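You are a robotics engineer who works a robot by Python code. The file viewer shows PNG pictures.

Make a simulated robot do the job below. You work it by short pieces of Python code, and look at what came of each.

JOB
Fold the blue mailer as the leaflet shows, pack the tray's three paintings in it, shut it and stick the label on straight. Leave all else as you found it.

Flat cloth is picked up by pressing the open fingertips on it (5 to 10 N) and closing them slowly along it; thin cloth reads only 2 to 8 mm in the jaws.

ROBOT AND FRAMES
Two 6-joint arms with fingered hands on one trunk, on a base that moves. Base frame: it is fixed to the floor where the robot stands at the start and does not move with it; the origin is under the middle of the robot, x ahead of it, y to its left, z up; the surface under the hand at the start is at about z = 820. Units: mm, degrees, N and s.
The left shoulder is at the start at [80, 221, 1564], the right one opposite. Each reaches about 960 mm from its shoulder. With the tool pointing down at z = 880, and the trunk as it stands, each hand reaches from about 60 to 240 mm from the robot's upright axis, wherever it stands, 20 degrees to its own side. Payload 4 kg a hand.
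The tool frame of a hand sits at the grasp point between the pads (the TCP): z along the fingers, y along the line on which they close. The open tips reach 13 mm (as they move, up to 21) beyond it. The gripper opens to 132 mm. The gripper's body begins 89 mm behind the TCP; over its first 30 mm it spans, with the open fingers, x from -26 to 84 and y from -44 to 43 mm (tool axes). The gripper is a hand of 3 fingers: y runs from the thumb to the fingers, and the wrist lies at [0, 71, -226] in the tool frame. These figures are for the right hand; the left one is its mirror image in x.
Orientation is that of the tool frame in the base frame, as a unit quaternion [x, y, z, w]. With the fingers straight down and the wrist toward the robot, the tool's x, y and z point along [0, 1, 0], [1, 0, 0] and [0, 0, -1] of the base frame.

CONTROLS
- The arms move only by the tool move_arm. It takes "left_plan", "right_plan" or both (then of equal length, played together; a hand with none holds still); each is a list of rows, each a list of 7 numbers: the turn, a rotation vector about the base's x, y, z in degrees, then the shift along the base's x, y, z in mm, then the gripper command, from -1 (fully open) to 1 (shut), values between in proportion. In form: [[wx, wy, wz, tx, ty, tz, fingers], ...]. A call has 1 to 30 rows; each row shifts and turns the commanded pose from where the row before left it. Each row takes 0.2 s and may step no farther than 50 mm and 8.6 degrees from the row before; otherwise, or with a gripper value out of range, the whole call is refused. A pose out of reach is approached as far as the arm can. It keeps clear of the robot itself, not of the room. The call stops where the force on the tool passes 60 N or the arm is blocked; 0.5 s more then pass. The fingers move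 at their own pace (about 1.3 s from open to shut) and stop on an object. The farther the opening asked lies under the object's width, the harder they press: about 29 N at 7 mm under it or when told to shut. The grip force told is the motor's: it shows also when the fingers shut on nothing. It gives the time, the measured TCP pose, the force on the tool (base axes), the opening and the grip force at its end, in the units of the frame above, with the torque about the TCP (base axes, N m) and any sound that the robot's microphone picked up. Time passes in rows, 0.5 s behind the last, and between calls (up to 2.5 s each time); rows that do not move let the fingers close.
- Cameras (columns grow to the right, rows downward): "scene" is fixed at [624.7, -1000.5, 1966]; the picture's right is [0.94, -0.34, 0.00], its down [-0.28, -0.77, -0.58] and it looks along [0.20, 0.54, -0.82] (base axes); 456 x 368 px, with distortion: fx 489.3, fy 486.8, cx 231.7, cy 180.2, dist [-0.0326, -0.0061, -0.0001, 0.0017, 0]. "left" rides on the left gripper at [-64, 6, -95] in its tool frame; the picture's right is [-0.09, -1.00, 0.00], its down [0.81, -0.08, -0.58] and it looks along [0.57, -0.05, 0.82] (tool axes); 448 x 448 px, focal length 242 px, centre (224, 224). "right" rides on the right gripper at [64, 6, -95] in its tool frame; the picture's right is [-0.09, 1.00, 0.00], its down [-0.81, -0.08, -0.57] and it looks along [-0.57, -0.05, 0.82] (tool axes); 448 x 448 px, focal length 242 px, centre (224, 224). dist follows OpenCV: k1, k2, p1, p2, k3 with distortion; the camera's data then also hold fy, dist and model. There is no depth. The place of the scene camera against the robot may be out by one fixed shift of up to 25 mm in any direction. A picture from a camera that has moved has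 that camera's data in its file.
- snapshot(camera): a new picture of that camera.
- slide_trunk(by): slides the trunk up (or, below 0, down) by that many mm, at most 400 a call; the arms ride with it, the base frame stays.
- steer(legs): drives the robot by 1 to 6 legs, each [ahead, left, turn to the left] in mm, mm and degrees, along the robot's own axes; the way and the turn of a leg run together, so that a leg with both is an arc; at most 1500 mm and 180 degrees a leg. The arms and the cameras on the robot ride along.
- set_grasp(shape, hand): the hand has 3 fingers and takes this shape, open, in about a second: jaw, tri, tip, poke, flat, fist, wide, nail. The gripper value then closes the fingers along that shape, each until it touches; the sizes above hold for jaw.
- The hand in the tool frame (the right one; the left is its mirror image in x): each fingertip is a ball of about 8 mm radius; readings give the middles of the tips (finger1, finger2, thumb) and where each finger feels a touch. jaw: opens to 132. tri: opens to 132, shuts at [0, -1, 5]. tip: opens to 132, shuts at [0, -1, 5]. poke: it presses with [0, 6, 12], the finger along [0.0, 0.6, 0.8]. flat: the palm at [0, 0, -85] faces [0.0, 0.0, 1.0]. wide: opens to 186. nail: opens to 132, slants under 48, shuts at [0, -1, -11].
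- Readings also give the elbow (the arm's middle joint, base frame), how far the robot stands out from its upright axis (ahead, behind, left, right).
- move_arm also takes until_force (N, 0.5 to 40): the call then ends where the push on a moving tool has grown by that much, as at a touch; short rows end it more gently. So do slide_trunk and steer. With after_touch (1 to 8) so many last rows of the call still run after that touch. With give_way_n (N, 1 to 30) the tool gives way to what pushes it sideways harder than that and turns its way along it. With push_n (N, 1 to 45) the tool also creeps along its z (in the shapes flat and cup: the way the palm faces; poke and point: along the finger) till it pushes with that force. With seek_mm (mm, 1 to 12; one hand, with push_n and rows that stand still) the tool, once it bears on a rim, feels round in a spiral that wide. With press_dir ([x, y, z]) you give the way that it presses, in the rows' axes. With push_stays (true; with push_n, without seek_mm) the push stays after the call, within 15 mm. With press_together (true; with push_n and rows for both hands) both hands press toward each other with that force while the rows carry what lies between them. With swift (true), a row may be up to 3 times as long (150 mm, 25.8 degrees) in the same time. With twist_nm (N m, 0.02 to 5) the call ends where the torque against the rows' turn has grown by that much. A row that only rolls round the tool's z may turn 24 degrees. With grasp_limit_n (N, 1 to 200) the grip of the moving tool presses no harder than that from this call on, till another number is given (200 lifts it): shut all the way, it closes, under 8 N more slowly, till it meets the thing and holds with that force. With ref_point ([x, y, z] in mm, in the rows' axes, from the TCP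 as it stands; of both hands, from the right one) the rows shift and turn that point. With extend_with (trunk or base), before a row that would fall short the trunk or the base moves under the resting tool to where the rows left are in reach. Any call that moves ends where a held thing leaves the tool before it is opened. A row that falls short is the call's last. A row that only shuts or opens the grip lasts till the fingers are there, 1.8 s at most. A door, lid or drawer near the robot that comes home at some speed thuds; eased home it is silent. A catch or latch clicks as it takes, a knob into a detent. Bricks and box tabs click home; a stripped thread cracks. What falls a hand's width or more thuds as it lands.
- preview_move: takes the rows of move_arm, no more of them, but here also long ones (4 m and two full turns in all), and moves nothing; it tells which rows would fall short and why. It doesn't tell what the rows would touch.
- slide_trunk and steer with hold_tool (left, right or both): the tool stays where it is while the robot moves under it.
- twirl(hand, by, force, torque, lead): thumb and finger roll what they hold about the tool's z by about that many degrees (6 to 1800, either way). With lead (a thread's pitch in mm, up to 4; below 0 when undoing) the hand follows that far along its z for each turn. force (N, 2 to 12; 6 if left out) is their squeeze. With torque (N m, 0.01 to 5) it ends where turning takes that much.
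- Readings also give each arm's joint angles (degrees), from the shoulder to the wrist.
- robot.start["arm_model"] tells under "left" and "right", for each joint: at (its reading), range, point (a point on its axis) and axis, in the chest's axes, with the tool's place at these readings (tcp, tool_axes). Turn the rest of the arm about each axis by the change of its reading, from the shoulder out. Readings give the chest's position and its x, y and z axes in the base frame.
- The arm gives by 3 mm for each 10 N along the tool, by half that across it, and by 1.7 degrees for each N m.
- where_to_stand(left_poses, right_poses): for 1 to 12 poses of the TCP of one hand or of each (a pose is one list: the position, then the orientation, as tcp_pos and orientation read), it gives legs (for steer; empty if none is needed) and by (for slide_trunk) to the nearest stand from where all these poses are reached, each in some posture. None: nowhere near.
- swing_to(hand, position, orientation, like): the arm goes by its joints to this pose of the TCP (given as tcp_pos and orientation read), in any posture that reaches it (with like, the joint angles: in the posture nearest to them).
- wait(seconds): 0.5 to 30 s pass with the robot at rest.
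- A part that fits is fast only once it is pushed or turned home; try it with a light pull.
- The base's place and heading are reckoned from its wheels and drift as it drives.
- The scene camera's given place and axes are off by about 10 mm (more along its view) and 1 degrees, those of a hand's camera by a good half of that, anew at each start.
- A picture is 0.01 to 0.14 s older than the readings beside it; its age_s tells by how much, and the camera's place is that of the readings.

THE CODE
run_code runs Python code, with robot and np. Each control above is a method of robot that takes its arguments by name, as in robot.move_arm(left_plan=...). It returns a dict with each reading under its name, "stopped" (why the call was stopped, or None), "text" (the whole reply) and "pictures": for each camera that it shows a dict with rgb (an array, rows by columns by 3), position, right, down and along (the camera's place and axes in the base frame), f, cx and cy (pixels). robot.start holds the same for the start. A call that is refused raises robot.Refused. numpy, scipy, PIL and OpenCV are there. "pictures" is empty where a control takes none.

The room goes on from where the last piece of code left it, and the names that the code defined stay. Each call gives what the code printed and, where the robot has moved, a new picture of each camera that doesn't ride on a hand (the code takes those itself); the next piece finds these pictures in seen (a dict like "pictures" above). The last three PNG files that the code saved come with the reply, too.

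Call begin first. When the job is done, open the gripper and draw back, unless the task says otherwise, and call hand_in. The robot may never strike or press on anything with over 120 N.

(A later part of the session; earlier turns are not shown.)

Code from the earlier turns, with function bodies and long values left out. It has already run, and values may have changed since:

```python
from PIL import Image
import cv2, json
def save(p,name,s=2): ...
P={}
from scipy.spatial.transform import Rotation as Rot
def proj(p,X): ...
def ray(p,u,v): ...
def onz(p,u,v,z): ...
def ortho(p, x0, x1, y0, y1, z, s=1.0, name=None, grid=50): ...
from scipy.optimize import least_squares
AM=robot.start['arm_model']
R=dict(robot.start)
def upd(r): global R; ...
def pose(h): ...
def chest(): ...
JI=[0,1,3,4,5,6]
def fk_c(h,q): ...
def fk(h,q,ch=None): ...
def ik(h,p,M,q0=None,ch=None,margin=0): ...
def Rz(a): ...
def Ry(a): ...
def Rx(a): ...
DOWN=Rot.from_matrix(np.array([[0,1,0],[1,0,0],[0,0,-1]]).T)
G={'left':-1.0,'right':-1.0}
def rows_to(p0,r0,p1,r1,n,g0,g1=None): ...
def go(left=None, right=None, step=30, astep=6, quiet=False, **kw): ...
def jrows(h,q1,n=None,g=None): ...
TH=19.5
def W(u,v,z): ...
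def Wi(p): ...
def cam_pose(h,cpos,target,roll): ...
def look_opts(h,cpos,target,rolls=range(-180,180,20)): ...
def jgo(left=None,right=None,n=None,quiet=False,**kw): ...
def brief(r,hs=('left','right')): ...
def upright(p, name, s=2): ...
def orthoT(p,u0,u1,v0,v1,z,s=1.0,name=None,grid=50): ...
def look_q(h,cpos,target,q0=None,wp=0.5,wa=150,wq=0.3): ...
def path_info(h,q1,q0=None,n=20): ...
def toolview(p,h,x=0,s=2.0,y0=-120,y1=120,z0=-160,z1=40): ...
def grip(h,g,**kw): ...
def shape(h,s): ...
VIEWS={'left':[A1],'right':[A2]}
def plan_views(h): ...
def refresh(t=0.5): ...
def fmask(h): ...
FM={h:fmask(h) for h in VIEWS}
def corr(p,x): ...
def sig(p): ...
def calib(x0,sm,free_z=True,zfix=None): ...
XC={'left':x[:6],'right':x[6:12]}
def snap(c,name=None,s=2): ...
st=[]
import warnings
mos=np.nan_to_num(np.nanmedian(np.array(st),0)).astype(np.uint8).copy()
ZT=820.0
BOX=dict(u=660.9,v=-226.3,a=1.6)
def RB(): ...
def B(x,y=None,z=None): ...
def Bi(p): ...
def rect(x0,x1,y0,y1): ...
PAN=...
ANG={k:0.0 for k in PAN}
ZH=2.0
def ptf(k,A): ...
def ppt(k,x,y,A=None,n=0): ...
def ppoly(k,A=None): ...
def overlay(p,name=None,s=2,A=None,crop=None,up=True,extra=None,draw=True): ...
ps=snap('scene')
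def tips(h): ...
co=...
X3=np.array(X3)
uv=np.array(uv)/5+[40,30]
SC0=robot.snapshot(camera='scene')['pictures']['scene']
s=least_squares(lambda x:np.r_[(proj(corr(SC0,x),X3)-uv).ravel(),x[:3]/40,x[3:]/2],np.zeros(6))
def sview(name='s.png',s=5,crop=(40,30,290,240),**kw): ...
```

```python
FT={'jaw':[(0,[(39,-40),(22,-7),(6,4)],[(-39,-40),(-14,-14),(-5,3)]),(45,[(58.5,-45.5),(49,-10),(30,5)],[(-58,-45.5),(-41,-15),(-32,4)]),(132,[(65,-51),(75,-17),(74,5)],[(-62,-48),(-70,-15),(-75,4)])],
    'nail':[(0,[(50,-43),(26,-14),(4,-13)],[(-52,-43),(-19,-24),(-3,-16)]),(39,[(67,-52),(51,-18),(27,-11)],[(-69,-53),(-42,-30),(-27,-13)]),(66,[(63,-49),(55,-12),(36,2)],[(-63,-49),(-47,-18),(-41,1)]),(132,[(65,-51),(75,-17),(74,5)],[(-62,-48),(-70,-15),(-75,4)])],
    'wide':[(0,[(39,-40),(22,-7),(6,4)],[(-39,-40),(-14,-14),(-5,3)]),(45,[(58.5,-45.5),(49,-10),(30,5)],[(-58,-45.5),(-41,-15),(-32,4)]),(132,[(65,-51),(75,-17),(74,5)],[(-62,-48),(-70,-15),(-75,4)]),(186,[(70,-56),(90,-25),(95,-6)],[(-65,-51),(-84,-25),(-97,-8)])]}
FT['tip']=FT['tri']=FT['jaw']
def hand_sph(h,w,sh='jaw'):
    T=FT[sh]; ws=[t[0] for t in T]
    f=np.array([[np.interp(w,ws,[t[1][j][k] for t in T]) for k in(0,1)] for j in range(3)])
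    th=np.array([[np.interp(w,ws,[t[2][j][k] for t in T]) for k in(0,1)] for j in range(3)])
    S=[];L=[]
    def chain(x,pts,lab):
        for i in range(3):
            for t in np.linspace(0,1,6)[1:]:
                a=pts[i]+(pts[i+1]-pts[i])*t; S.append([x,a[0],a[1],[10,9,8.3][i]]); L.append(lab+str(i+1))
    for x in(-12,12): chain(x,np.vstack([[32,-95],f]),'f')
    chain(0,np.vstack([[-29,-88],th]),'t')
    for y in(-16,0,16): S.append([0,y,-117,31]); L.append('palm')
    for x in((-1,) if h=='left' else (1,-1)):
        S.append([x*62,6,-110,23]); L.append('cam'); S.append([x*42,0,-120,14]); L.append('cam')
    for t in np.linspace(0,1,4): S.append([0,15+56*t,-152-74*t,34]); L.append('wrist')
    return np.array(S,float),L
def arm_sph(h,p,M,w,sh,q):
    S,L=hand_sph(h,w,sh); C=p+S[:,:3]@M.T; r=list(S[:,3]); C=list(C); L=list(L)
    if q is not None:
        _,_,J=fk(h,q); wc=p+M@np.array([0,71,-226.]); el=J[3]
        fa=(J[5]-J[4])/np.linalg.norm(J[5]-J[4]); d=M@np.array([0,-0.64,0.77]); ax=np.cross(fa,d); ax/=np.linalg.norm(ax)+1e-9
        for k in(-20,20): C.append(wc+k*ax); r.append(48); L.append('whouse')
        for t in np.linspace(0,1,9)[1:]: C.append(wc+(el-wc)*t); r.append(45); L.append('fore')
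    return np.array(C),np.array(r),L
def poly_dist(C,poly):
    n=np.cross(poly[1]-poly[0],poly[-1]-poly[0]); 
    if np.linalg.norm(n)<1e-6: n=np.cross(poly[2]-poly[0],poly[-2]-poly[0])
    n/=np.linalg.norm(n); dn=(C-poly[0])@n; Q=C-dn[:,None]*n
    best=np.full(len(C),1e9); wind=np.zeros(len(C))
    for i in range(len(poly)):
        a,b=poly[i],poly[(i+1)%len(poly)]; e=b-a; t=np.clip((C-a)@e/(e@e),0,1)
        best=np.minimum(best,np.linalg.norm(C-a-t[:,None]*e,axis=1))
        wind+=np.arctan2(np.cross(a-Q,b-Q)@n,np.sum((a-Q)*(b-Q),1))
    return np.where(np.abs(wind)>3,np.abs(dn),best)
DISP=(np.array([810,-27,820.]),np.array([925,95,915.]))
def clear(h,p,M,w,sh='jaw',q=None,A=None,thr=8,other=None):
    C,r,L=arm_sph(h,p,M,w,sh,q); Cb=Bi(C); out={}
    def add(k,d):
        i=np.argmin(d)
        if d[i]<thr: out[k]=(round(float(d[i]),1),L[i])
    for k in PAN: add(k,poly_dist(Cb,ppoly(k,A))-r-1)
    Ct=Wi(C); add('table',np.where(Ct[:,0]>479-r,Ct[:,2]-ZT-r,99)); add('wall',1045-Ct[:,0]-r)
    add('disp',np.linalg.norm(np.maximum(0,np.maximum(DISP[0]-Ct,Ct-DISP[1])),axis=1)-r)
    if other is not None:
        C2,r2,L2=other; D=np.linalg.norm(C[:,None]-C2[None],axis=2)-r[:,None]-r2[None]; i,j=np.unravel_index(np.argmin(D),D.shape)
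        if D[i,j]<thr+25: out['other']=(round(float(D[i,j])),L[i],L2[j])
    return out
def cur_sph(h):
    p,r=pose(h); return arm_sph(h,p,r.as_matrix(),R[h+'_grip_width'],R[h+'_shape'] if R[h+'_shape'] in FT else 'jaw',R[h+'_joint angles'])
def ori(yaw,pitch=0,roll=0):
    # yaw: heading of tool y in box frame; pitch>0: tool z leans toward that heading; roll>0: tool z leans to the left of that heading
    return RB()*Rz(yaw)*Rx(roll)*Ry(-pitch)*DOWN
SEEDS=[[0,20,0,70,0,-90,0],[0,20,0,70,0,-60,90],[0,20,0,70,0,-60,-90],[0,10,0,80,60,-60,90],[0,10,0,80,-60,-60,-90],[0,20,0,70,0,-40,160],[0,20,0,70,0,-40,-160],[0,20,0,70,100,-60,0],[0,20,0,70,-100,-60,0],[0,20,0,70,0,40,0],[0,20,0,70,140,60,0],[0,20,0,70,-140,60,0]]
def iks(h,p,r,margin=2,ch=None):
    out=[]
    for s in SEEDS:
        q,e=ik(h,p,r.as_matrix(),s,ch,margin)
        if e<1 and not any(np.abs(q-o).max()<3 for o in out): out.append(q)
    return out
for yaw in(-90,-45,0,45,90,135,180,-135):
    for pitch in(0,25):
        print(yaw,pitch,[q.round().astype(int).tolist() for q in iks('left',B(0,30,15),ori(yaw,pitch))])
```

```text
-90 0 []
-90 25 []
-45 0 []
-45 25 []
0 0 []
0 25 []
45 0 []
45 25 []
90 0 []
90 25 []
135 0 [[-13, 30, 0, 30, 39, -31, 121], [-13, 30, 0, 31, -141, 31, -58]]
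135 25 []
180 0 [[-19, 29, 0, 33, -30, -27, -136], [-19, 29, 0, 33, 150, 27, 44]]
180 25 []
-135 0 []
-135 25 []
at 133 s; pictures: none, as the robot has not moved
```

```python
def ik_fast(h,p,M,ch=None,margin=2):
    # analytic-ish: solve 3 position joints for the wrist centre, then wrist by Euler decomposition
    m=AM[h]; c,C=ch or chest(); pc=C.T@(p-c); Mc=C.T@M
    M0=np.array(m['tool_axes']).T; w0=np.array(m['point'][5]); wt=M0.T@(w0-np.array(m['tcp'])); w=pc+Mc@wt
    ax=[np.array(a,float)/max(np.linalg.norm(a),1e-9) for a in m['axis']]; pt=[np.array(a,float) for a in m['point']]
    def rot(i,d): return Rot.from_rotvec(ax[i]*d).as_matrix()
    d=np.radians(np.array([0,20,70.])-np.array(m['at'])[[0,1,3]])
    for it in range(25):
        R0,R1,R3=rot(0,d[0]),rot(1,d[1]),rot(3,d[2])
        f3=lambda x:R3@(x-pt[3])+pt[3]; f1=lambda x:R1@(x-pt[1])+pt[1]; f0=lambda x:R0@(x-pt[0])+pt[0]
        ww=f0(f1(f3(w0))); e=w-ww
        if np.linalg.norm(e)<0.05: break
        J=np.array([np.cross(ax[0],ww-pt[0]),np.cross(R0@ax[1],ww-f0(pt[1])),np.cross(R0@R1@ax[3],ww-f0(f1(pt[3])))]).T
        st=np.linalg.solve(J.T@J+10*np.eye(3),J.T@e); d=d+st*min(1,0.4/max(1e-9,np.abs(st).max()))
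    else: return []
    q=np.zeros(7); q[[0,1,3]]=np.degrees(d)+np.array(m['at'])[[0,1,3]]
    Rw=(R0@R1@R3).T@Mc@M0.T
    a4,a5,a6=ax[4],ax[5],ax[6]; t=Rw@a6; out=[]
    # angle between a4 and rotated a6 fixes joint 5
    A_=a4@a6-(a4@a5)*(a5@a6); B_=a4@np.cross(a5,a6); C_=a4@t-(a4@a5)*(a5@a6); n=np.hypot(A_,B_)
    for s in(1,-1):
        d5=np.arctan2(B_,A_)+s*np.arccos(np.clip(C_/n,-1,1)); u=rot(5,d5)@a6
        pu=u-a4*(a4@u); pt_=t-a4*(a4@t); d4=np.arctan2(a4@np.cross(pu,pt_),pu@pt_)
        d6=Rot.from_matrix((rot(4,d4)@rot(5,d5)).T@Rw).as_rotvec()@a6
        qq=q.copy(); qq[4:]=(np.degrees([d4,d5,d6])+np.array(m['at'][4:])+180)%360-180
        if all(m['range'][i][0]+margin<=qq[i]<=m['range'][i][1]-margin for i in JI) and qq[3]>14: out.append(qq)
    out.sort(key=lambda q:abs(q[4])); return out
p_,r_=pose('left'); print(ik_fast('left',p_,r_.as_matrix()),R['left_joint angles'])
c0,C0=chest()
for bu in(90,150):
  for dz in(-50,-150,-250):
    ch=(W(bu,-226,c0[2]+dz),C0); print('base',bu,'dz',dz)
    for pitch in(-30,0,20,40,60):
        s=''
        for yaw in range(-180,180,30):
            o=ik_fast('left',B(0,30,15),ori(yaw,pitch).as_matrix(),ch)
            s+=f"{'%d/%d/%d'%tuple(o[0][4:]) if o else '-':>14}"
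        print(f'{pitch:4d}',s)
print('    ',''.join(f'{y:>14}' for y in range(-180,180,30)))
```

```text
[array([ 1.46837704e+01,  5.37098357e+00,  0.00000000e+00,  9.40267638e+01,
        1.29172587e-02, -9.91784325e+01,  2.48329844e-01])] [14.9, 5.1, 0.0, 94.9, 0.0, -99.7, 0.0]
base 90 dz -50
 -30    -82/-31/-85   -77/-65/-72             -             -             -             -             -             -             -     74/-76/60     80/-48/79     80/-10/95
   0   -23/-44/-141  -39/-60/-105   -41/-76/-77   -34/-82/-48             -             -             -             -     38/-82/64     41/-68/91    33/-51/122     8/-40/167
  20    -9/-53/-153  -17/-61/-121   -20/-71/-92   -18/-82/-64   -12/-91/-36     -2/-95/-7      7/-93/22     16/-87/51     20/-77/78    20/-66/106    14/-56/137             -
  40              -             -    0/-63/-106     0/-73/-76     0/-77/-44      0/-79/-8      0/-78/27      0/-76/61      0/-69/92             -             -             -
  60              -             -             -    22/-63/-94    17/-60/-58     4/-54/-12    -12/-56/37    -20/-63/77             -             -             -             -
base 90 dz -150
 -30   -57/-37/-116   -69/-70/-93   -67/-96/-75             -             -             -             -             -    61/-104/60     70/-84/85    66/-54/102    28/-21/149
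   0   -18/-61/-150  -34/-75/-117   -39/-92/-91  -35/-107/-65             -             -             -    30/-112/52     39/-99/79    38/-83/104    28/-67/133             -
  20    -7/-74/-156  -15/-80/-127   -19/-90/-99  -18/-101/-70  -12/-110/-40             -             -    16/-105/56     20/-95/85    18/-85/113    12/-76/142             -
  40     0/-75/-160    0/-82/-134    0/-88/-106     0/-93/-76     0/-95/-44      0/-96/-8      0/-96/27      0/-94/61      0/-91/92     0/-85/121     0/-78/147             -
  60              -             -   18/-83/-116    20/-84/-86    15/-77/-52     3/-71/-10    -10/-74/33    -18/-81/70   -19/-85/102             -             -             -
base 90 dz -250
 -30   -43/-48/-135  -65/-77/-109  -71/-103/-92             -             -             -             -             -             -    69/-90/101    57/-62/120    16/-37/162
   0   -16/-76/-155  -33/-88/-126 -41/-104/-101             -             -             -             -             -    42/-112/90    38/-95/114    26/-81/140             -
  20    -7/-90/-158  -15/-96/-131 -20/-105/-104             -             -             -             -             -    21/-110/91   18/-100/118    11/-92/145             -
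  40     0/-96/-160   0/-100/-134   0/-105/-106    0/-109/-76    0/-112/-44             -     0/-112/27     0/-110/61     0/-107/92    0/-102/121     0/-98/147             -
  60              -   13/-97/-138  18/-103/-110   20/-100/-80    15/-93/-48      3/-88/-9    -10/-90/30    -18/-97/65   -20/-102/96  -16/-101/125             -             -
base 150 dz -50
 -30    -80/-36/-86   -75/-70/-74   -64/-92/-54             -             -             -             -             -             -     72/-79/70     79/-48/82     74/-7/103
   0   -24/-48/-139  -38/-65/-105   -40/-83/-79   -33/-97/-55  -19/-105/-29    -2/-107/-3    14/-106/21    29/-100/47     38/-88/71     40/-71/96    31/-53/127             -
  20    -9/-61/-152  -17/-68/-120   -20/-78/-92   -18/-89/-64   -11/-97/-35    -1/-101/-4      8/-99/25     16/-92/55     20/-82/83    18/-71/111    12/-63/142             -
  40              -    0/-68/-132    0/-75/-105     0/-79/-75     0/-81/-42      0/-81/-5      0/-81/31      0/-79/65      0/-76/96     0/-71/124     0/-61/150             -
  60              -             -   20/-65/-122    21/-70/-91    17/-61/-56      2/-54/-8    -13/-58/42    -20/-68/81   -20/-70/112             -             -             -
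base 150 dz -150
 -30   -60/-42/-112   -69/-76/-93  -67/-102/-78             -             -             -             -             -    65/-109/72     70/-85/88    65/-53/104    20/-20/158
   0   -20/-64/-147  -35/-79/-116   -40/-97/-91             -             -             -             -             -    39/-102/83    38/-85/108    26/-68/136             -
  20    -8/-79/-154  -16/-85/-126   -19/-95/-98  -18/-105/-69             -             -             -    17/-108/60     20/-98/89    17/-88/117    11/-80/145             -
  40     0/-87/-158    0/-90/-132    0/-94/-105     0/-96/-75     0/-98/-42      0/-98/-5      0/-98/31      0/-97/65      0/-95/96     0/-91/124     0/-88/150             -
  60              -   13/-88/-139   18/-92/-113    19/-87/-84    15/-78/-50      2/-71/-7    -12/-75/38    -19/-85/75   -19/-91/104   -15/-90/131             -             -
base 150 dz -250
 -30   -47/-52/-130  -66/-82/-109  -72/-108/-95             -             -             -             -             -             -    69/-91/104    56/-61/121    11/-36/168
   0   -18/-79/-153  -34/-92/-125 -42/-109/-101             -             -             -             -             -             -    38/-97/118    24/-83/144             -
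  20    -8/-95/-157 -16/-101/-130 -21/-110/-104             -             -             -             -             -             -   18/-103/122    11/-96/148             -
  40    0/-104/-158   0/-106/-132   0/-110/-105    0/-112/-75             -             -             -             -     0/-111/96    0/-107/124    0/-104/150             -
  60    6/-105/-160  14/-108/-134  19/-108/-107   20/-103/-78    15/-94/-46      2/-88/-6    -11/-92/35   -19/-101/69   -20/-107/99  -15/-109/126   -9/-107/152             -
               -180          -150          -120           -90           -60           -30             0            30            60            90           120           150
at 133 s; pictures: none, as the robot has not moved
```

```python
ps=snap('scene')
x,y,hd=R['robot x, y, heading']
im=Image.fromarray(ps['rgb']).crop((0,150,250,368)).resize((1250,1090),Image.LANCZOS); a=np.array(im)
S0=corr(robot.start['pictures']['scene'],XC['scene'])
def f(b): return np.r_[proj(S0,np.array([2.2,-1.6,0])+b)-[25.3,249.5],proj(ps,np.array([x,y,0])+Rz(hd).apply(b))-[49,286]]
s=least_squares(f,[200,100,300.]); print(s.x,s.fun)
zb=s.x[2]-20
for d,col in((290,(255,0,0)),(340,(255,255,0))):
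    for t in np.arange(-290,290,10):
        uv=(proj(ps,np.array([x,y,0])+Rz(hd).apply([d,t,zb]))-[0,150])*5; cv2.circle(a,(int(uv[0]),int(uv[1])),2,col,-1)
for z in(820,zb,0):
    for t in np.arange(-800,100,15):
        uv=(proj(ps,W(479,t,z))-[0,150])*5; cv2.circle(a,(int(uv[0]),int(uv[1])),2,(0,255,255),-1)
Image.fromarray(a).save('s.png')
```

```text
[150.33602386 130.59651427 257.68569945] [ 0.07214053  0.98387107 -0.33357082 -0.88302818]
at 133 s; pictures: s.png
```

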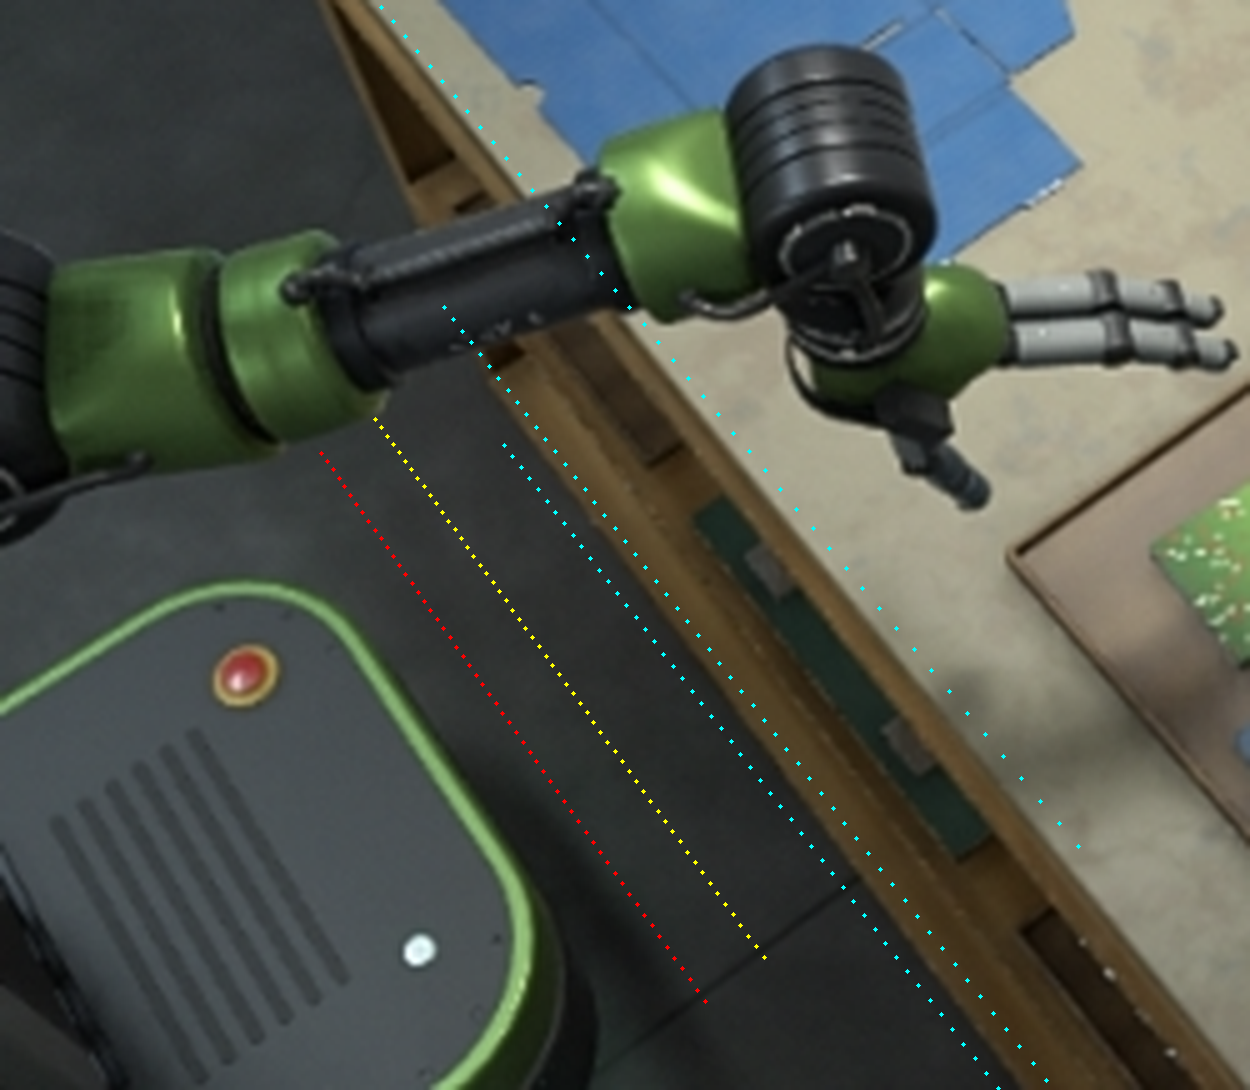

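```python
jgo(left=[10,-5,0,115,0,-100,0],right=[15,-5,0,115,0,-100,0])
r=upd(robot.steer(legs=[[107,27,0]])); brief(r)
r=upd(robot.slide_trunk(by=-60)); brief(r); refresh()
x,y,hd=R['robot x, y, heading']; print(Wi([x,y,0]),hd,R['chest position'],R['trunk travel left (down, up)'])
sview()
```

```text
L uvz=[580.7, 45.4, 1069.2] F=[-0.5, -0.5, -0.5] w=131.8 g=0.0 q=[10, -5, 0, 115, 0, -100, 0]
R uvz=[569.0, -594.1, 1068.5] F=[0.3, -0.1, -0.1] w=132.1 g=0.1 q=[15, -6, 0, 115, 0, -100, 0]
t=135.4 stopped=None 
L uvz=[688.1, 69.5, 1070.3] F=[-1.2, 0.4, 0.4] w=131.8 g=0.1 q=[10, -5, 0, 115, 0, -100, 0]
R uvz=[671.2, -571.4, 1069.3] F=[0.0, -0.5, 0.0] w=132.1 g=0.1 q=[15, -5, 0, 115, 0, -100, 0]
t=137.5 stopped=None 
L uvz=[690.1, 69.8, 1010.0] F=[-0.9, -0.0, -0.2] w=131.8 g=0.1 q=[10, -5, 0, 116, 0, -100, 0]
R uvz=[675.2, -570.8, 1009.0] F=[-0.6, -0.6, 0.1] w=132.1 g=0.2 q=[15, -5, 0, 115, 0, -100, 0]
t=138.9 stopped=None 
[ 142.05193326 -229.16231858    0.        ] 18.9 [214.8, -162.9, 1502.6] [-757.0, 83.0]
at 139 s; pictures: scene, s.png
```

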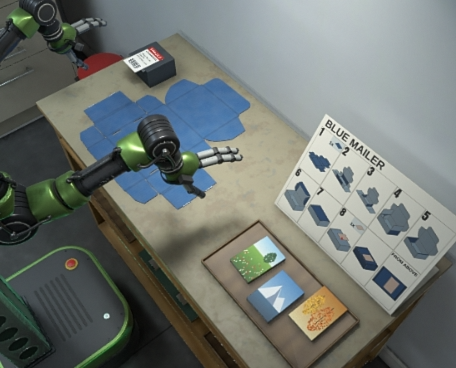

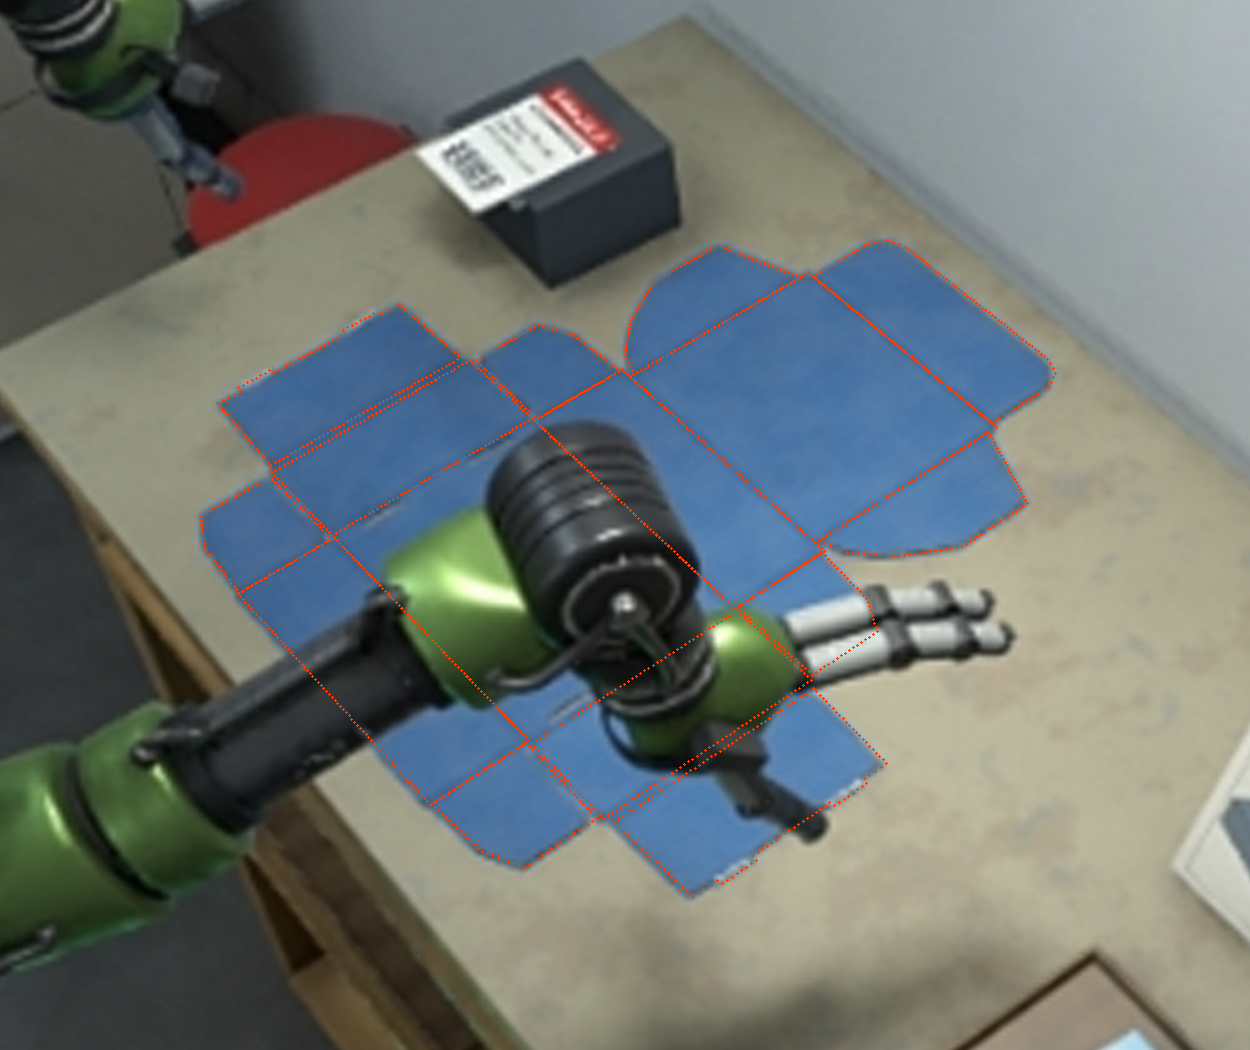

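```python
from scipy.spatial.transform import Slerp
def other_of(h): return 'left' if h=='right' else 'right'
def lin_q(h,p0,r0,p1,r1,q0,n=None):
    n=n or max(2,int(np.linalg.norm(p1-p0)/15),int(np.degrees((r1*r0.inv()).magnitude())/5))
    sl=Slerp([0,1],Rot.concatenate([r0,r1])); qs=[]; q=np.array(q0,float)
    for t in np.linspace(0,1,n+1)[1:]:
        o=ik_fast(h,p0+(p1-p0)*t,sl(t).as_matrix(),margin=1.5)
        if not o: return None
        qn=min(o,key=lambda a:np.abs(a-q).max())
        if np.abs(qn-q).max()>30: return None
        q=qn; qs.append(q)
    return qs
def qcheck(h,qs,w=None,sh=None,A=None,thr=8,oth=True):
    w=R[h+'_grip_width'] if w is None else w; sh=sh or R[h+'_shape']; o=cur_sph(other_of(h)) if oth is True else oth; worst={}
    for q in qs:
        p,M,_=fk(h,q)
        for k,v in clear(h,p+FKO[h],M,w,sh,q,A,thr,o).items():
            if k not in worst or v[0]<worst[k][0]: worst[k]=v
    return worst
FKO={h:pose(h)[0]-fk(h,R[h+'_joint angles'])[0] for h in('left','right')}; print(FKO)
def briefB(r,hs=('left','right')):
    s=''
    for h in hs:
        tp=Bi(tips(h)).round(1).tolist()
        s+=f"{h[0].upper()} tcp={np.round(Bi(r[h+'_tcp_pos']),1).tolist()} F={np.round(RB().inv().apply(r[h+'_force']),1).tolist()} w={r[h+'_grip_width']} g={r[h+'_grasp_force']} tips={tp} q={np.round(r[h+'_joint angles']).astype(int)[JI].tolist()}\n"
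    ex={k:v for k,v in r.items() if k not in robot.start and k!='pictures' and 'allow a turn' not in k}
    print(s+f"  t={r['clock']} stopped={r['stopped']} {ex if ex else ''}")
brief=briefB
def mv(h,p,r=None,g=None,step=25,astep=6,force=False,dry=False,quiet=False,joint=False,minc=0,pick=0,**kw):
    p0,r0=pose(h); r=r0 if r is None else r; p=np.asarray(p,float); q0=np.array(R[h+'_joint angles'])
    qs=None if joint else lin_q(h,p0-FKO[h],r0,p-FKO[h],r,q0); mode='lin'
    if qs is None:
        o=ik_fast(h,p-FKO[h],r.as_matrix())
        if not o: raise Exception('unreachable')
        q1=o[pick]; qs=[q0+(q1-q0)*t for t in np.linspace(0,1,25)[1:]]; mode='joint'
    c=qcheck(h,qs)
    if dry or (c and not quiet): print(' ',mode,'clear:',c,qs[-1].round()[JI])
    if dry: return
    if not force and any(v[0]<minc for v in c.values()): raise Exception('path too close '+str(c))
    if g is not None: G[h]=g
    if mode=='joint':
        rr=jgo(**{h:qs[-1]},quiet=True)
        if rr['stopped']: brief(rr,[h]); return rr
    return go(**{h:(p,r)},step=step,astep=astep,quiet=quiet,**kw)
def gw(w,mx=132): return float(np.clip(1-2*w/mx,-1,1))
mv('left',B(0,55,130),ori(100,0))
p=snap('left'); overlay(p,'l.png',2.5)
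```

```text
{'left': array([ 4.87689351,  0.50458768, -0.64265023]), 'right': array([ 5.47751464,  1.81433042, -1.20501611])}
L tcp=[-1.2, 54.4, 129.6] F=[0.7, 0.1, -0.1] w=131.8 g=0.1 tips=[[-1.2, 129.2, 124.8], [-25.6, 124.0, 125.3], [10.4, -19.5, 125.2]] q=[-12, 7, 96, 36, -85, 117]
  t=143.6 stopped=None
at 144 s; pictures: scene, l.png
```

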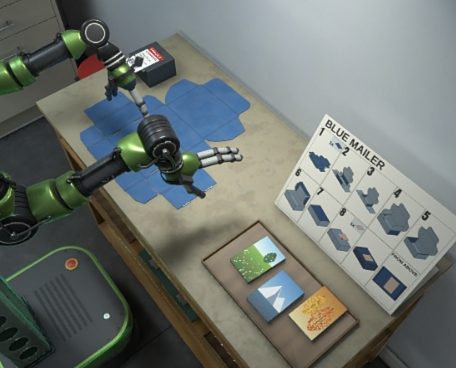

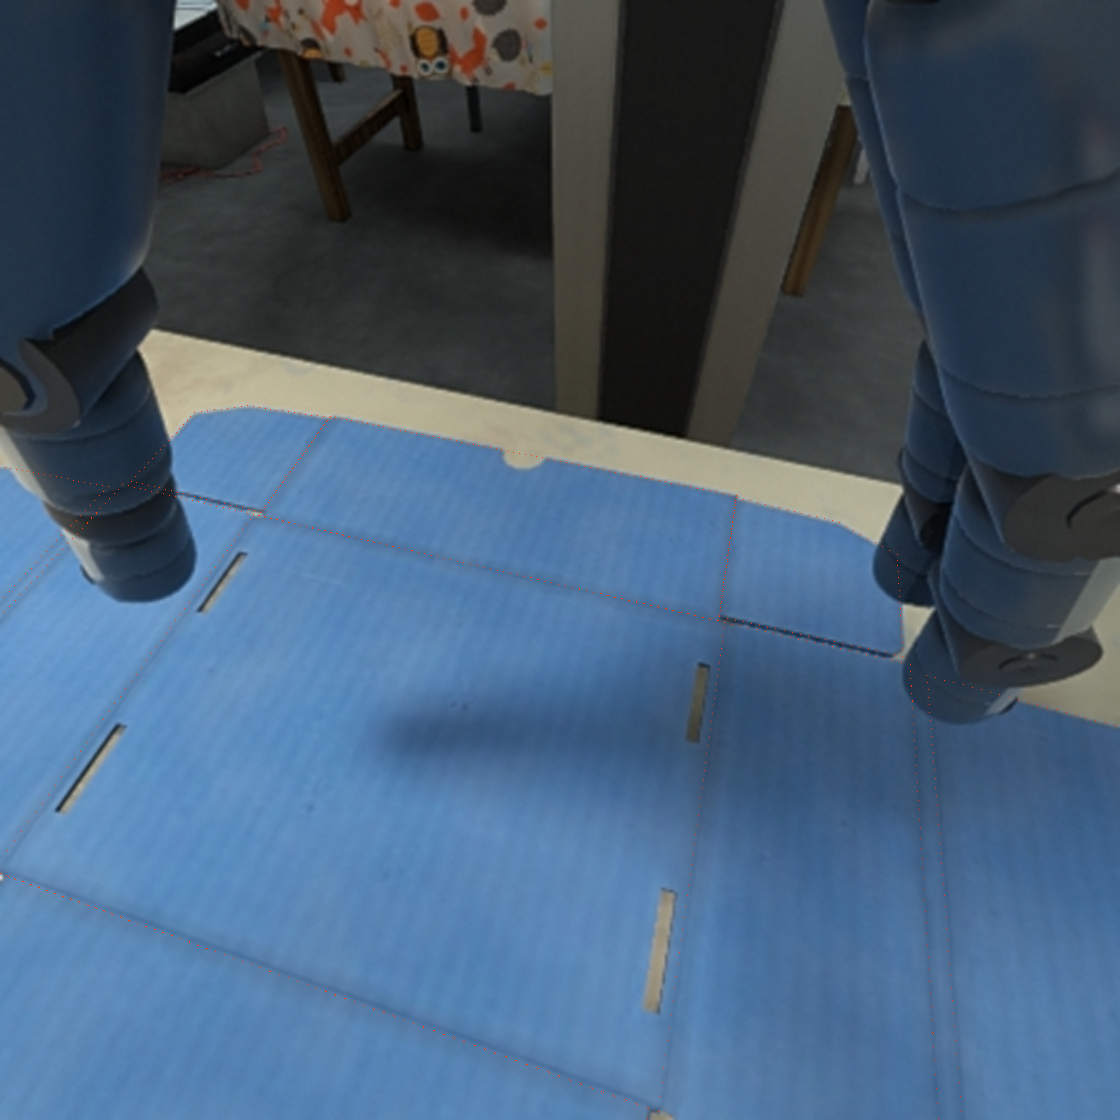

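```python
grip('left',gw(56))
mv('left',B(-5,55,30),ori(95,0))
def touch(h,d,f=3,step=2.0,quiet=False,**kw):
    d=RB().apply(np.asarray(d,float)); n=min(30,int(np.ceil(np.linalg.norm(d)/step)))
    r=upd(robot.move_arm(**{h+'_plan':[[0,0,0,*map(float,d/n),G[h]]]*n},until_force=f,**kw))
    if not quiet: brief(r,[h])
    return r
touch('left',[0,0,-22],4,1.5)
r=refresh(1.0); brief(r,['left'])
```

```text
L tcp=[-4.7, 56.4, 30.4] F=[-0.1, -0.7, 0.4] w=55.7 g=0.1 tips=[[4.2, 93.5, 25.9], [-19.8, 90.6, 25.3], [-0.7, 19.0, 26.2]] q=[-12, 8, 79, 39, -75, 103]
  t=147.0 stopped=None 
L tcp=[-4.6, 56.1, 17.1] F=[-0.6, 0.2, 0.6] w=56.0 g=0.1 tips=[[4.2, 93.2, 12.6], [-19.7, 90.4, 12.0], [-0.7, 18.8, 12.9]] q=[-12, 8, 76, 39, -73, 102]
  t=149.9 stopped=stopped in row 12 (left hand): the force on the tool changed by as much as was asked; the commanded pose now lies on the row's line, as far along as the tool got {'stopped in row 12 (left hand)': "the force on the tool changed by as much as was asked; the commanded pose now lies on the row's line, as far along as the tool got"}
L tcp=[-5.7, 54.6, 18.1] F=[-1.6, -0.3, 1.9] w=56.4 g=0.2 tips=[[3.2, 91.7, 13.6], [-20.8, 88.9, 13.0], [-1.7, 17.2, 13.8]] q=[-12, 8, 76, 39, -73, 102]
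  t=150.9 stopped=None {'left_mean force': [-0.38, 0.16, 1.09], 'left_touch': [[-14.9, 36.2, 13.9], [9.1, 36.6, 15.1], [-4.8, -41.1, 14.0]], 'right_mean force': [-0.05, 0.12, -0.03]}
at 151 s; pictures: scene
```

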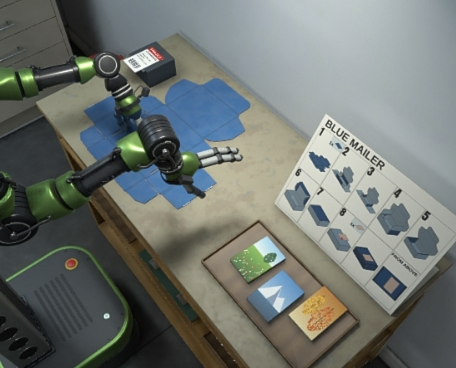

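```python
def hold(h,f=8,n=6):
    r=upd(robot.move_arm(**{h+'_plan':[[0,0,0,0,0,0,G[h]]]*n},push_n=f,push_stays=True)); brief(r,[h]); return r
def brief(r,hs=('left','right')):
    s=''
    for h in hs:
        tp=Bi(tips(h)).round(1).tolist(); F=r.get(h+'_mean force',r[h+'_force'])
        s+=f"{h[0].upper()} tcp={np.round(Bi(r[h+'_tcp_pos']),1).tolist()} F={np.round(RB().inv().apply(F),1).tolist()} w={r[h+'_grip_width']} g={r[h+'_grasp_force']} tips={tp} q={np.round(r[h+'_joint angles']).astype(int)[JI].tolist()}"
        if h+'_touch' in r:
            p,rr=pose(h)
            try: s+=' touch='+str([None if t is None else Bi(p+rr.apply(t)).round(1).tolist() for t in r[h+'_touch']])
            except Exception as e: s+=' touch(raw)='+str(r[h+'_touch'])
        s+='\n'
    ex={k:v for k,v in r.items() if k not in robot.start and k!='pictures' and 'allow a turn' not in k and 'mean force' not in k and not k.endswith('_touch') and not k.startswith('stopped')}
    print(s+f"  t={r['clock']} stopped={(r['stopped'] or '')[:90]} {ex if ex else ''}")
hold('left',8)
shape('right','nail'); grip('right',gw(42)); refresh(); print(R['right_fingertips'])
def at(h,loc,X,r):
    # TCP position that puts tool-frame point loc at box point X
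    return B(X)-r.apply(np.asarray(loc,float))
th=np.array(R['right_fingertips'][2]); r1=ori(0,15)
mv('right',at('right',th,[-162,-60,80],r1),r1)
mv('right',at('right',th,[-162,-60,22],r1),r1)
touch('right',[0,0,-16],2,1.0)
brief(refresh(1.0))
overlay(snap('left'),'l.png',2.5,draw=False); overlay(snap('right'),'r.png',2.5)
```

```text
L tcp=[-5.5, 54.1, 18.4] F=[-1.9, 0.4, 7.1] w=54.9 g=0.1 tips=[[3.3, 91.2, 13.8], [-20.6, 88.4, 13.2], [-2.7, 17.9, 13.4]] q=[-12, 8, 76, 39, -73, 102] touch=[[4.3, 91.5, 2.8], None, [-0.5, 15.2, 3.3]]
  t=152.3 stopped= {'left_still pressing with': 8}
[[11.9, 28.9, -10.2], [-11.8, 29.0, -10.6], [-0.3, -29.8, -12.4]]
Traceback (most recent call last):
  File "code33", line 22, in <module>
    mv('right',at('right',th,[-162,-60,80],r1),r1)
    ~~^^^^^^^^^^^^^^^^^^^^^^^^^^^^^^^^^^^^^^^^^^^^
  File "code31", line 35, in mv
    if not o: raise Exception('unreachable')
              ^^^^^^^^^^^^^^^^^^^^^^^^^^^^^^
Exception: unreachable
at 157 s; pictures: scene
```

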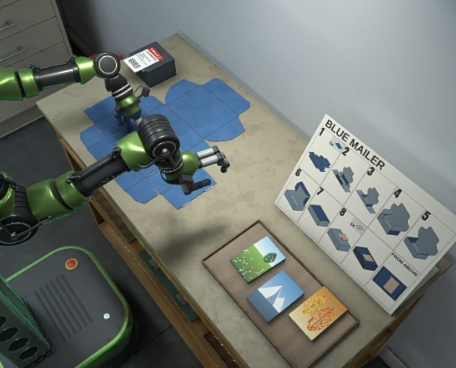

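```python
fi=np.array([0,29,-10.4])
for yaw,pitch,loc in[(0,15,th),(0,30,th),(0,45,th),(180,0,fi),(180,-10,fi),(180,-20,fi),(180,-30,fi)]:
    r1=ori(yaw,pitch); s=''
    for X in([-162,-60,80],[-162,-60,10],[-120,-60,40],[-60,-60,60]):
        o=ik_fast('right',at('right',loc,X,r1)-FKO['right'],r1.as_matrix()); s+=str(o[0].round().astype(int)[JI].tolist() if o else None)+' '
    print(yaw,pitch,s)
```

```text
0 15 None [-27, -4, 89, 11, -108, 26] None None 
0 30 [-32, -13, 110, 5, -106, 31] [-32, -12, 98, 5, -95, 30] [-29, -7, 98, 5, -100, 27] [-25, 1, 93, 4, -103, 23] 
0 45 [-39, -20, 114, -3, -90, 37] [-39, -19, 101, -3, -78, 37] [-34, -15, 103, -3, -84, 32] [-29, -7, 99, -2, -88, 26] 
180 0 [-34, -16, 109, -23, -61, -142] [-34, -14, 96, -26, -50, -136] [-30, -10, 97, -22, -54, -144] [-26, -2, 93, -18, -55, -151] 
180 -10 [-39, -20, 111, -35, -53, -132] [-39, -18, 98, -41, -44, -122] [-34, -14, 100, -34, -46, -133] [-29, -7, 96, -28, -46, -142] 
180 -20 [-44, -24, 111, -51, -48, -116] [-44, -21, 97, -60, -42, -103] [-38, -18, 100, -52, -40, -116] [-31, -11, 97, -43, -38, -128] 
180 -30 [-50, -26, 109, -70, -48, -98] [-50, -23, 94, -80, -45, -83] [-42, -20, 98, -74, -39, -95] [-34, -14, 96, -65, -34, -107]
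at 157 s; pictures: none, as the robot has not moved
```

```python
r1=ori(180,-8)
mv('right',at('right',fi,[-162,-70,90],r1),r1,dry=True)
mv('right',at('right',fi,[-162,-70,90],r1),r1)
mv('right',at('right',fi,[-162,-70,20],r1),r1)
touch('right',[0,0,-16],2,1.0)
brief(refresh(1.0))
overlay(snap('left'),'l.png',2.5,draw=False); overlay(snap('right'),'r.png',2.5)
```

```text
joint clear: {} [ -36.  -20.  113.  -30.  -55. -137.]
R tcp=[-130.9, -70.6, 83.5] F=[-0.9, -0.2, 0.1] w=40.7 g=0.0 tips=[[-161.0, -82.4, 89.6], [-161.1, -58.7, 90.1], [-103.1, -70.5, 99.8]] q=[-36, -20, 113, -30, -54, -137]
  t=163.4 stopped= {'left_still pressing with': 8}
R tcp=[-132.9, -67.9, 12.3] F=[1.1, 0.6, 0.2] w=40.7 g=0.1 tips=[[-162.9, -80.0, 18.3], [-163.2, -56.3, 18.7], [-105.1, -67.4, 28.8]] q=[-36, -18, 100, -36, -45, -128]
  t=164.7 stopped= {'left_still pressing with': 8}
R tcp=[-132.3, -67.9, 1.5] F=[0.0, -0.5, -0.1] w=41.4 g=0.0 tips=[[-162.7, -79.6, 8.1], [-162.7, -56.2, 8.4], [-104.5, -67.5, 18.0]] q=[-36, -18, 97, -37, -43, -127]
  t=168.2 stopped=stopped in row 15 (right hand): the force on the tool changed by as much as was asked; the {'left_still pressing with': 8}
L tcp=[-5.0, 55.2, 18.5] F=[-0.8, -0.1, 7.5] w=55.7 g=0.1 tips=[[3.8, 92.3, 14.0], [-20.1, 89.5, 13.3], [-2.1, 19.0, 13.5]] q=[-12, 8, 75, 39, -73, 102] touch=[None, [-18.4, 91.5, 3.1], [-0.0, 15.6, 3.8]]
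R tcp=[-132.9, -68.1, 1.4] F=[0.5, -0.0, 0.2] w=41.7 g=0.1 tips=[[-163.3, -79.8, 8.0], [-163.3, -56.4, 8.3], [-105.1, -67.7, 17.9]] q=[-36, -18, 97, -37, -43, -127]
  t=169.2 stopped= {'left_still pressing with': 8}
at 169 s; pictures: scene, l.png, r.png
```

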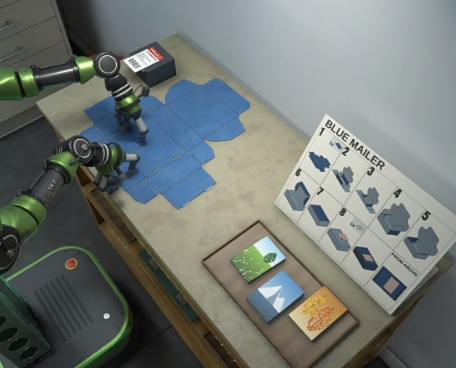

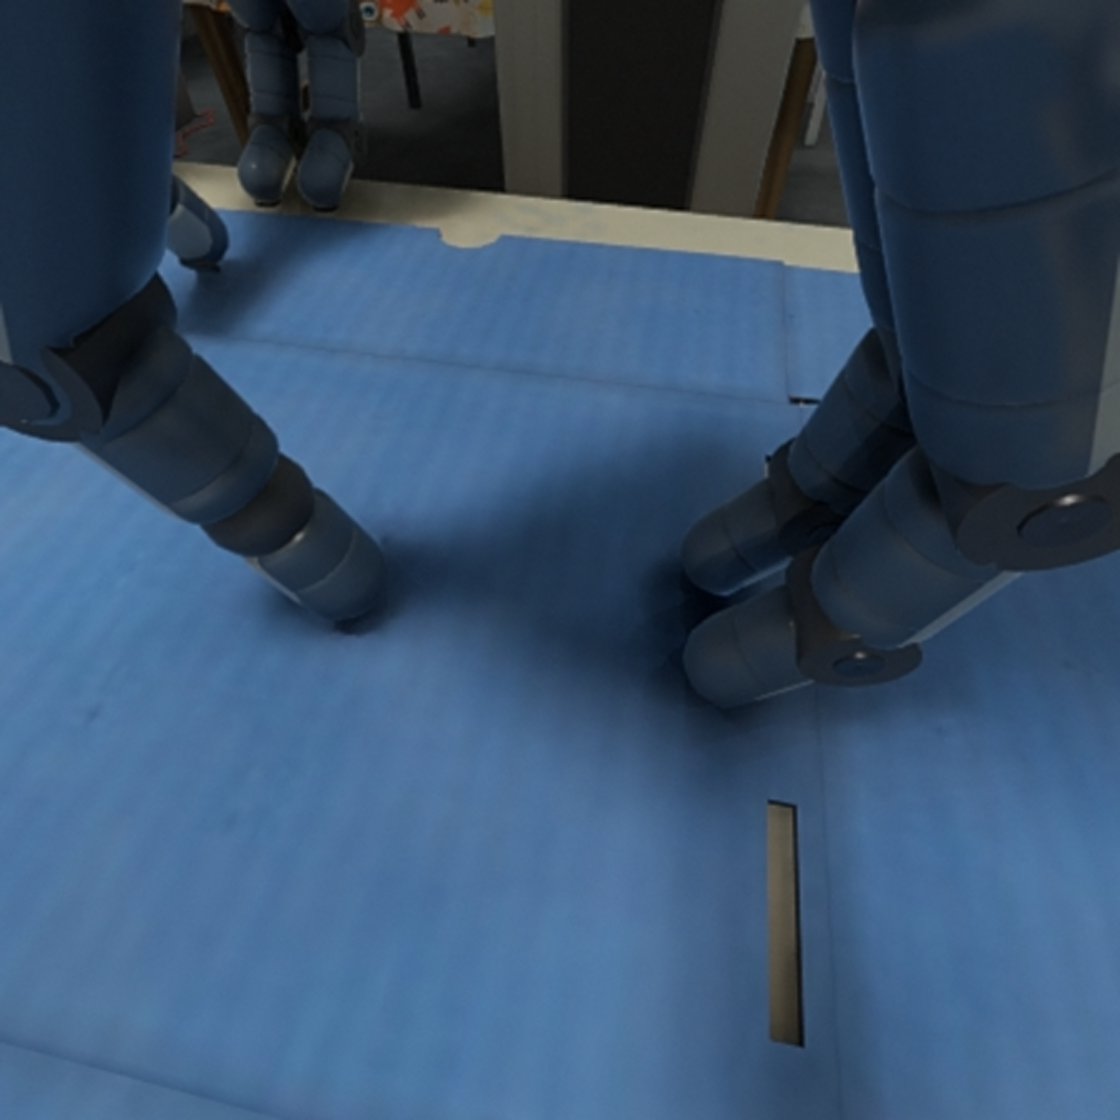

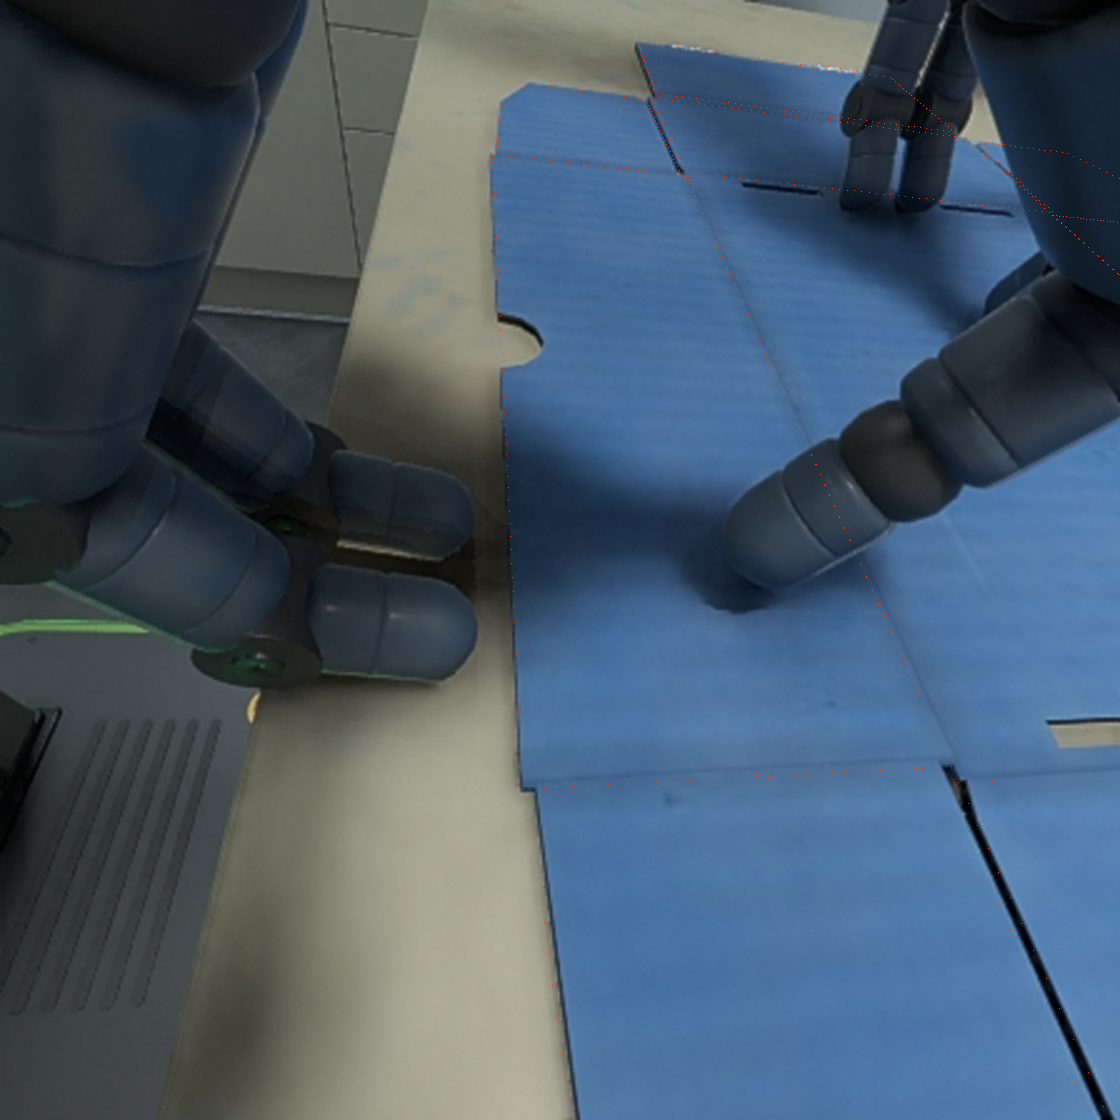

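```python
touch('right',[20,0,-0.5],5,1.0)
brief(refresh(1.0))
overlay(snap('left'),'l.png',2,draw=False); overlay(snap('right'),'r.png',2.5)
```

```text
R tcp=[-121.6, -71.3, 2.5] F=[-1.7, -0.8, 0.1] w=40.9 g=0.1 tips=[[-151.8, -83.6, 9.5], [-151.4, -60.0, 10.1], [-93.8, -70.9, 18.9]] q=[-34, -16, 96, -36, -42, -130] touch=[[-145.5, -79.1, 1.9], [-145.9, -57.2, 3.7], None]
  t=173.2 stopped=stopped in row 17 (right hand): the force on the tool changed by as much as was asked; the {'left_still pressing with': 8}
L tcp=[-3.6, 56.4, 17.0] F=[-0.7, 1.1, 8.5] w=56.3 g=0.0 tips=[[5.6, 93.4, 12.6], [-18.4, 90.8, 11.7], [-0.8, 19.4, 13.5]] q=[-12, 8, 75, 39, -73, 101] touch=[[4.3, 93.6, 2.9], [-20.1, 91.1, 2.7], [-1.0, 16.2, 2.4]]
R tcp=[-121.4, -71.1, 2.7] F=[-2.4, -0.8, 0.4] w=40.9 g=0.1 tips=[[-151.6, -83.3, 9.7], [-152.3, -58.6, 9.4], [-93.6, -70.6, 19.2]] q=[-34, -16, 96, -36, -42, -129] touch=[[-146.0, -79.4, 1.5], [-144.8, -57.3, 2.2], None]
  t=174.2 stopped= {'left_still pressing with': 8}
at 174 s; pictures: scene, l.png, r.png
```

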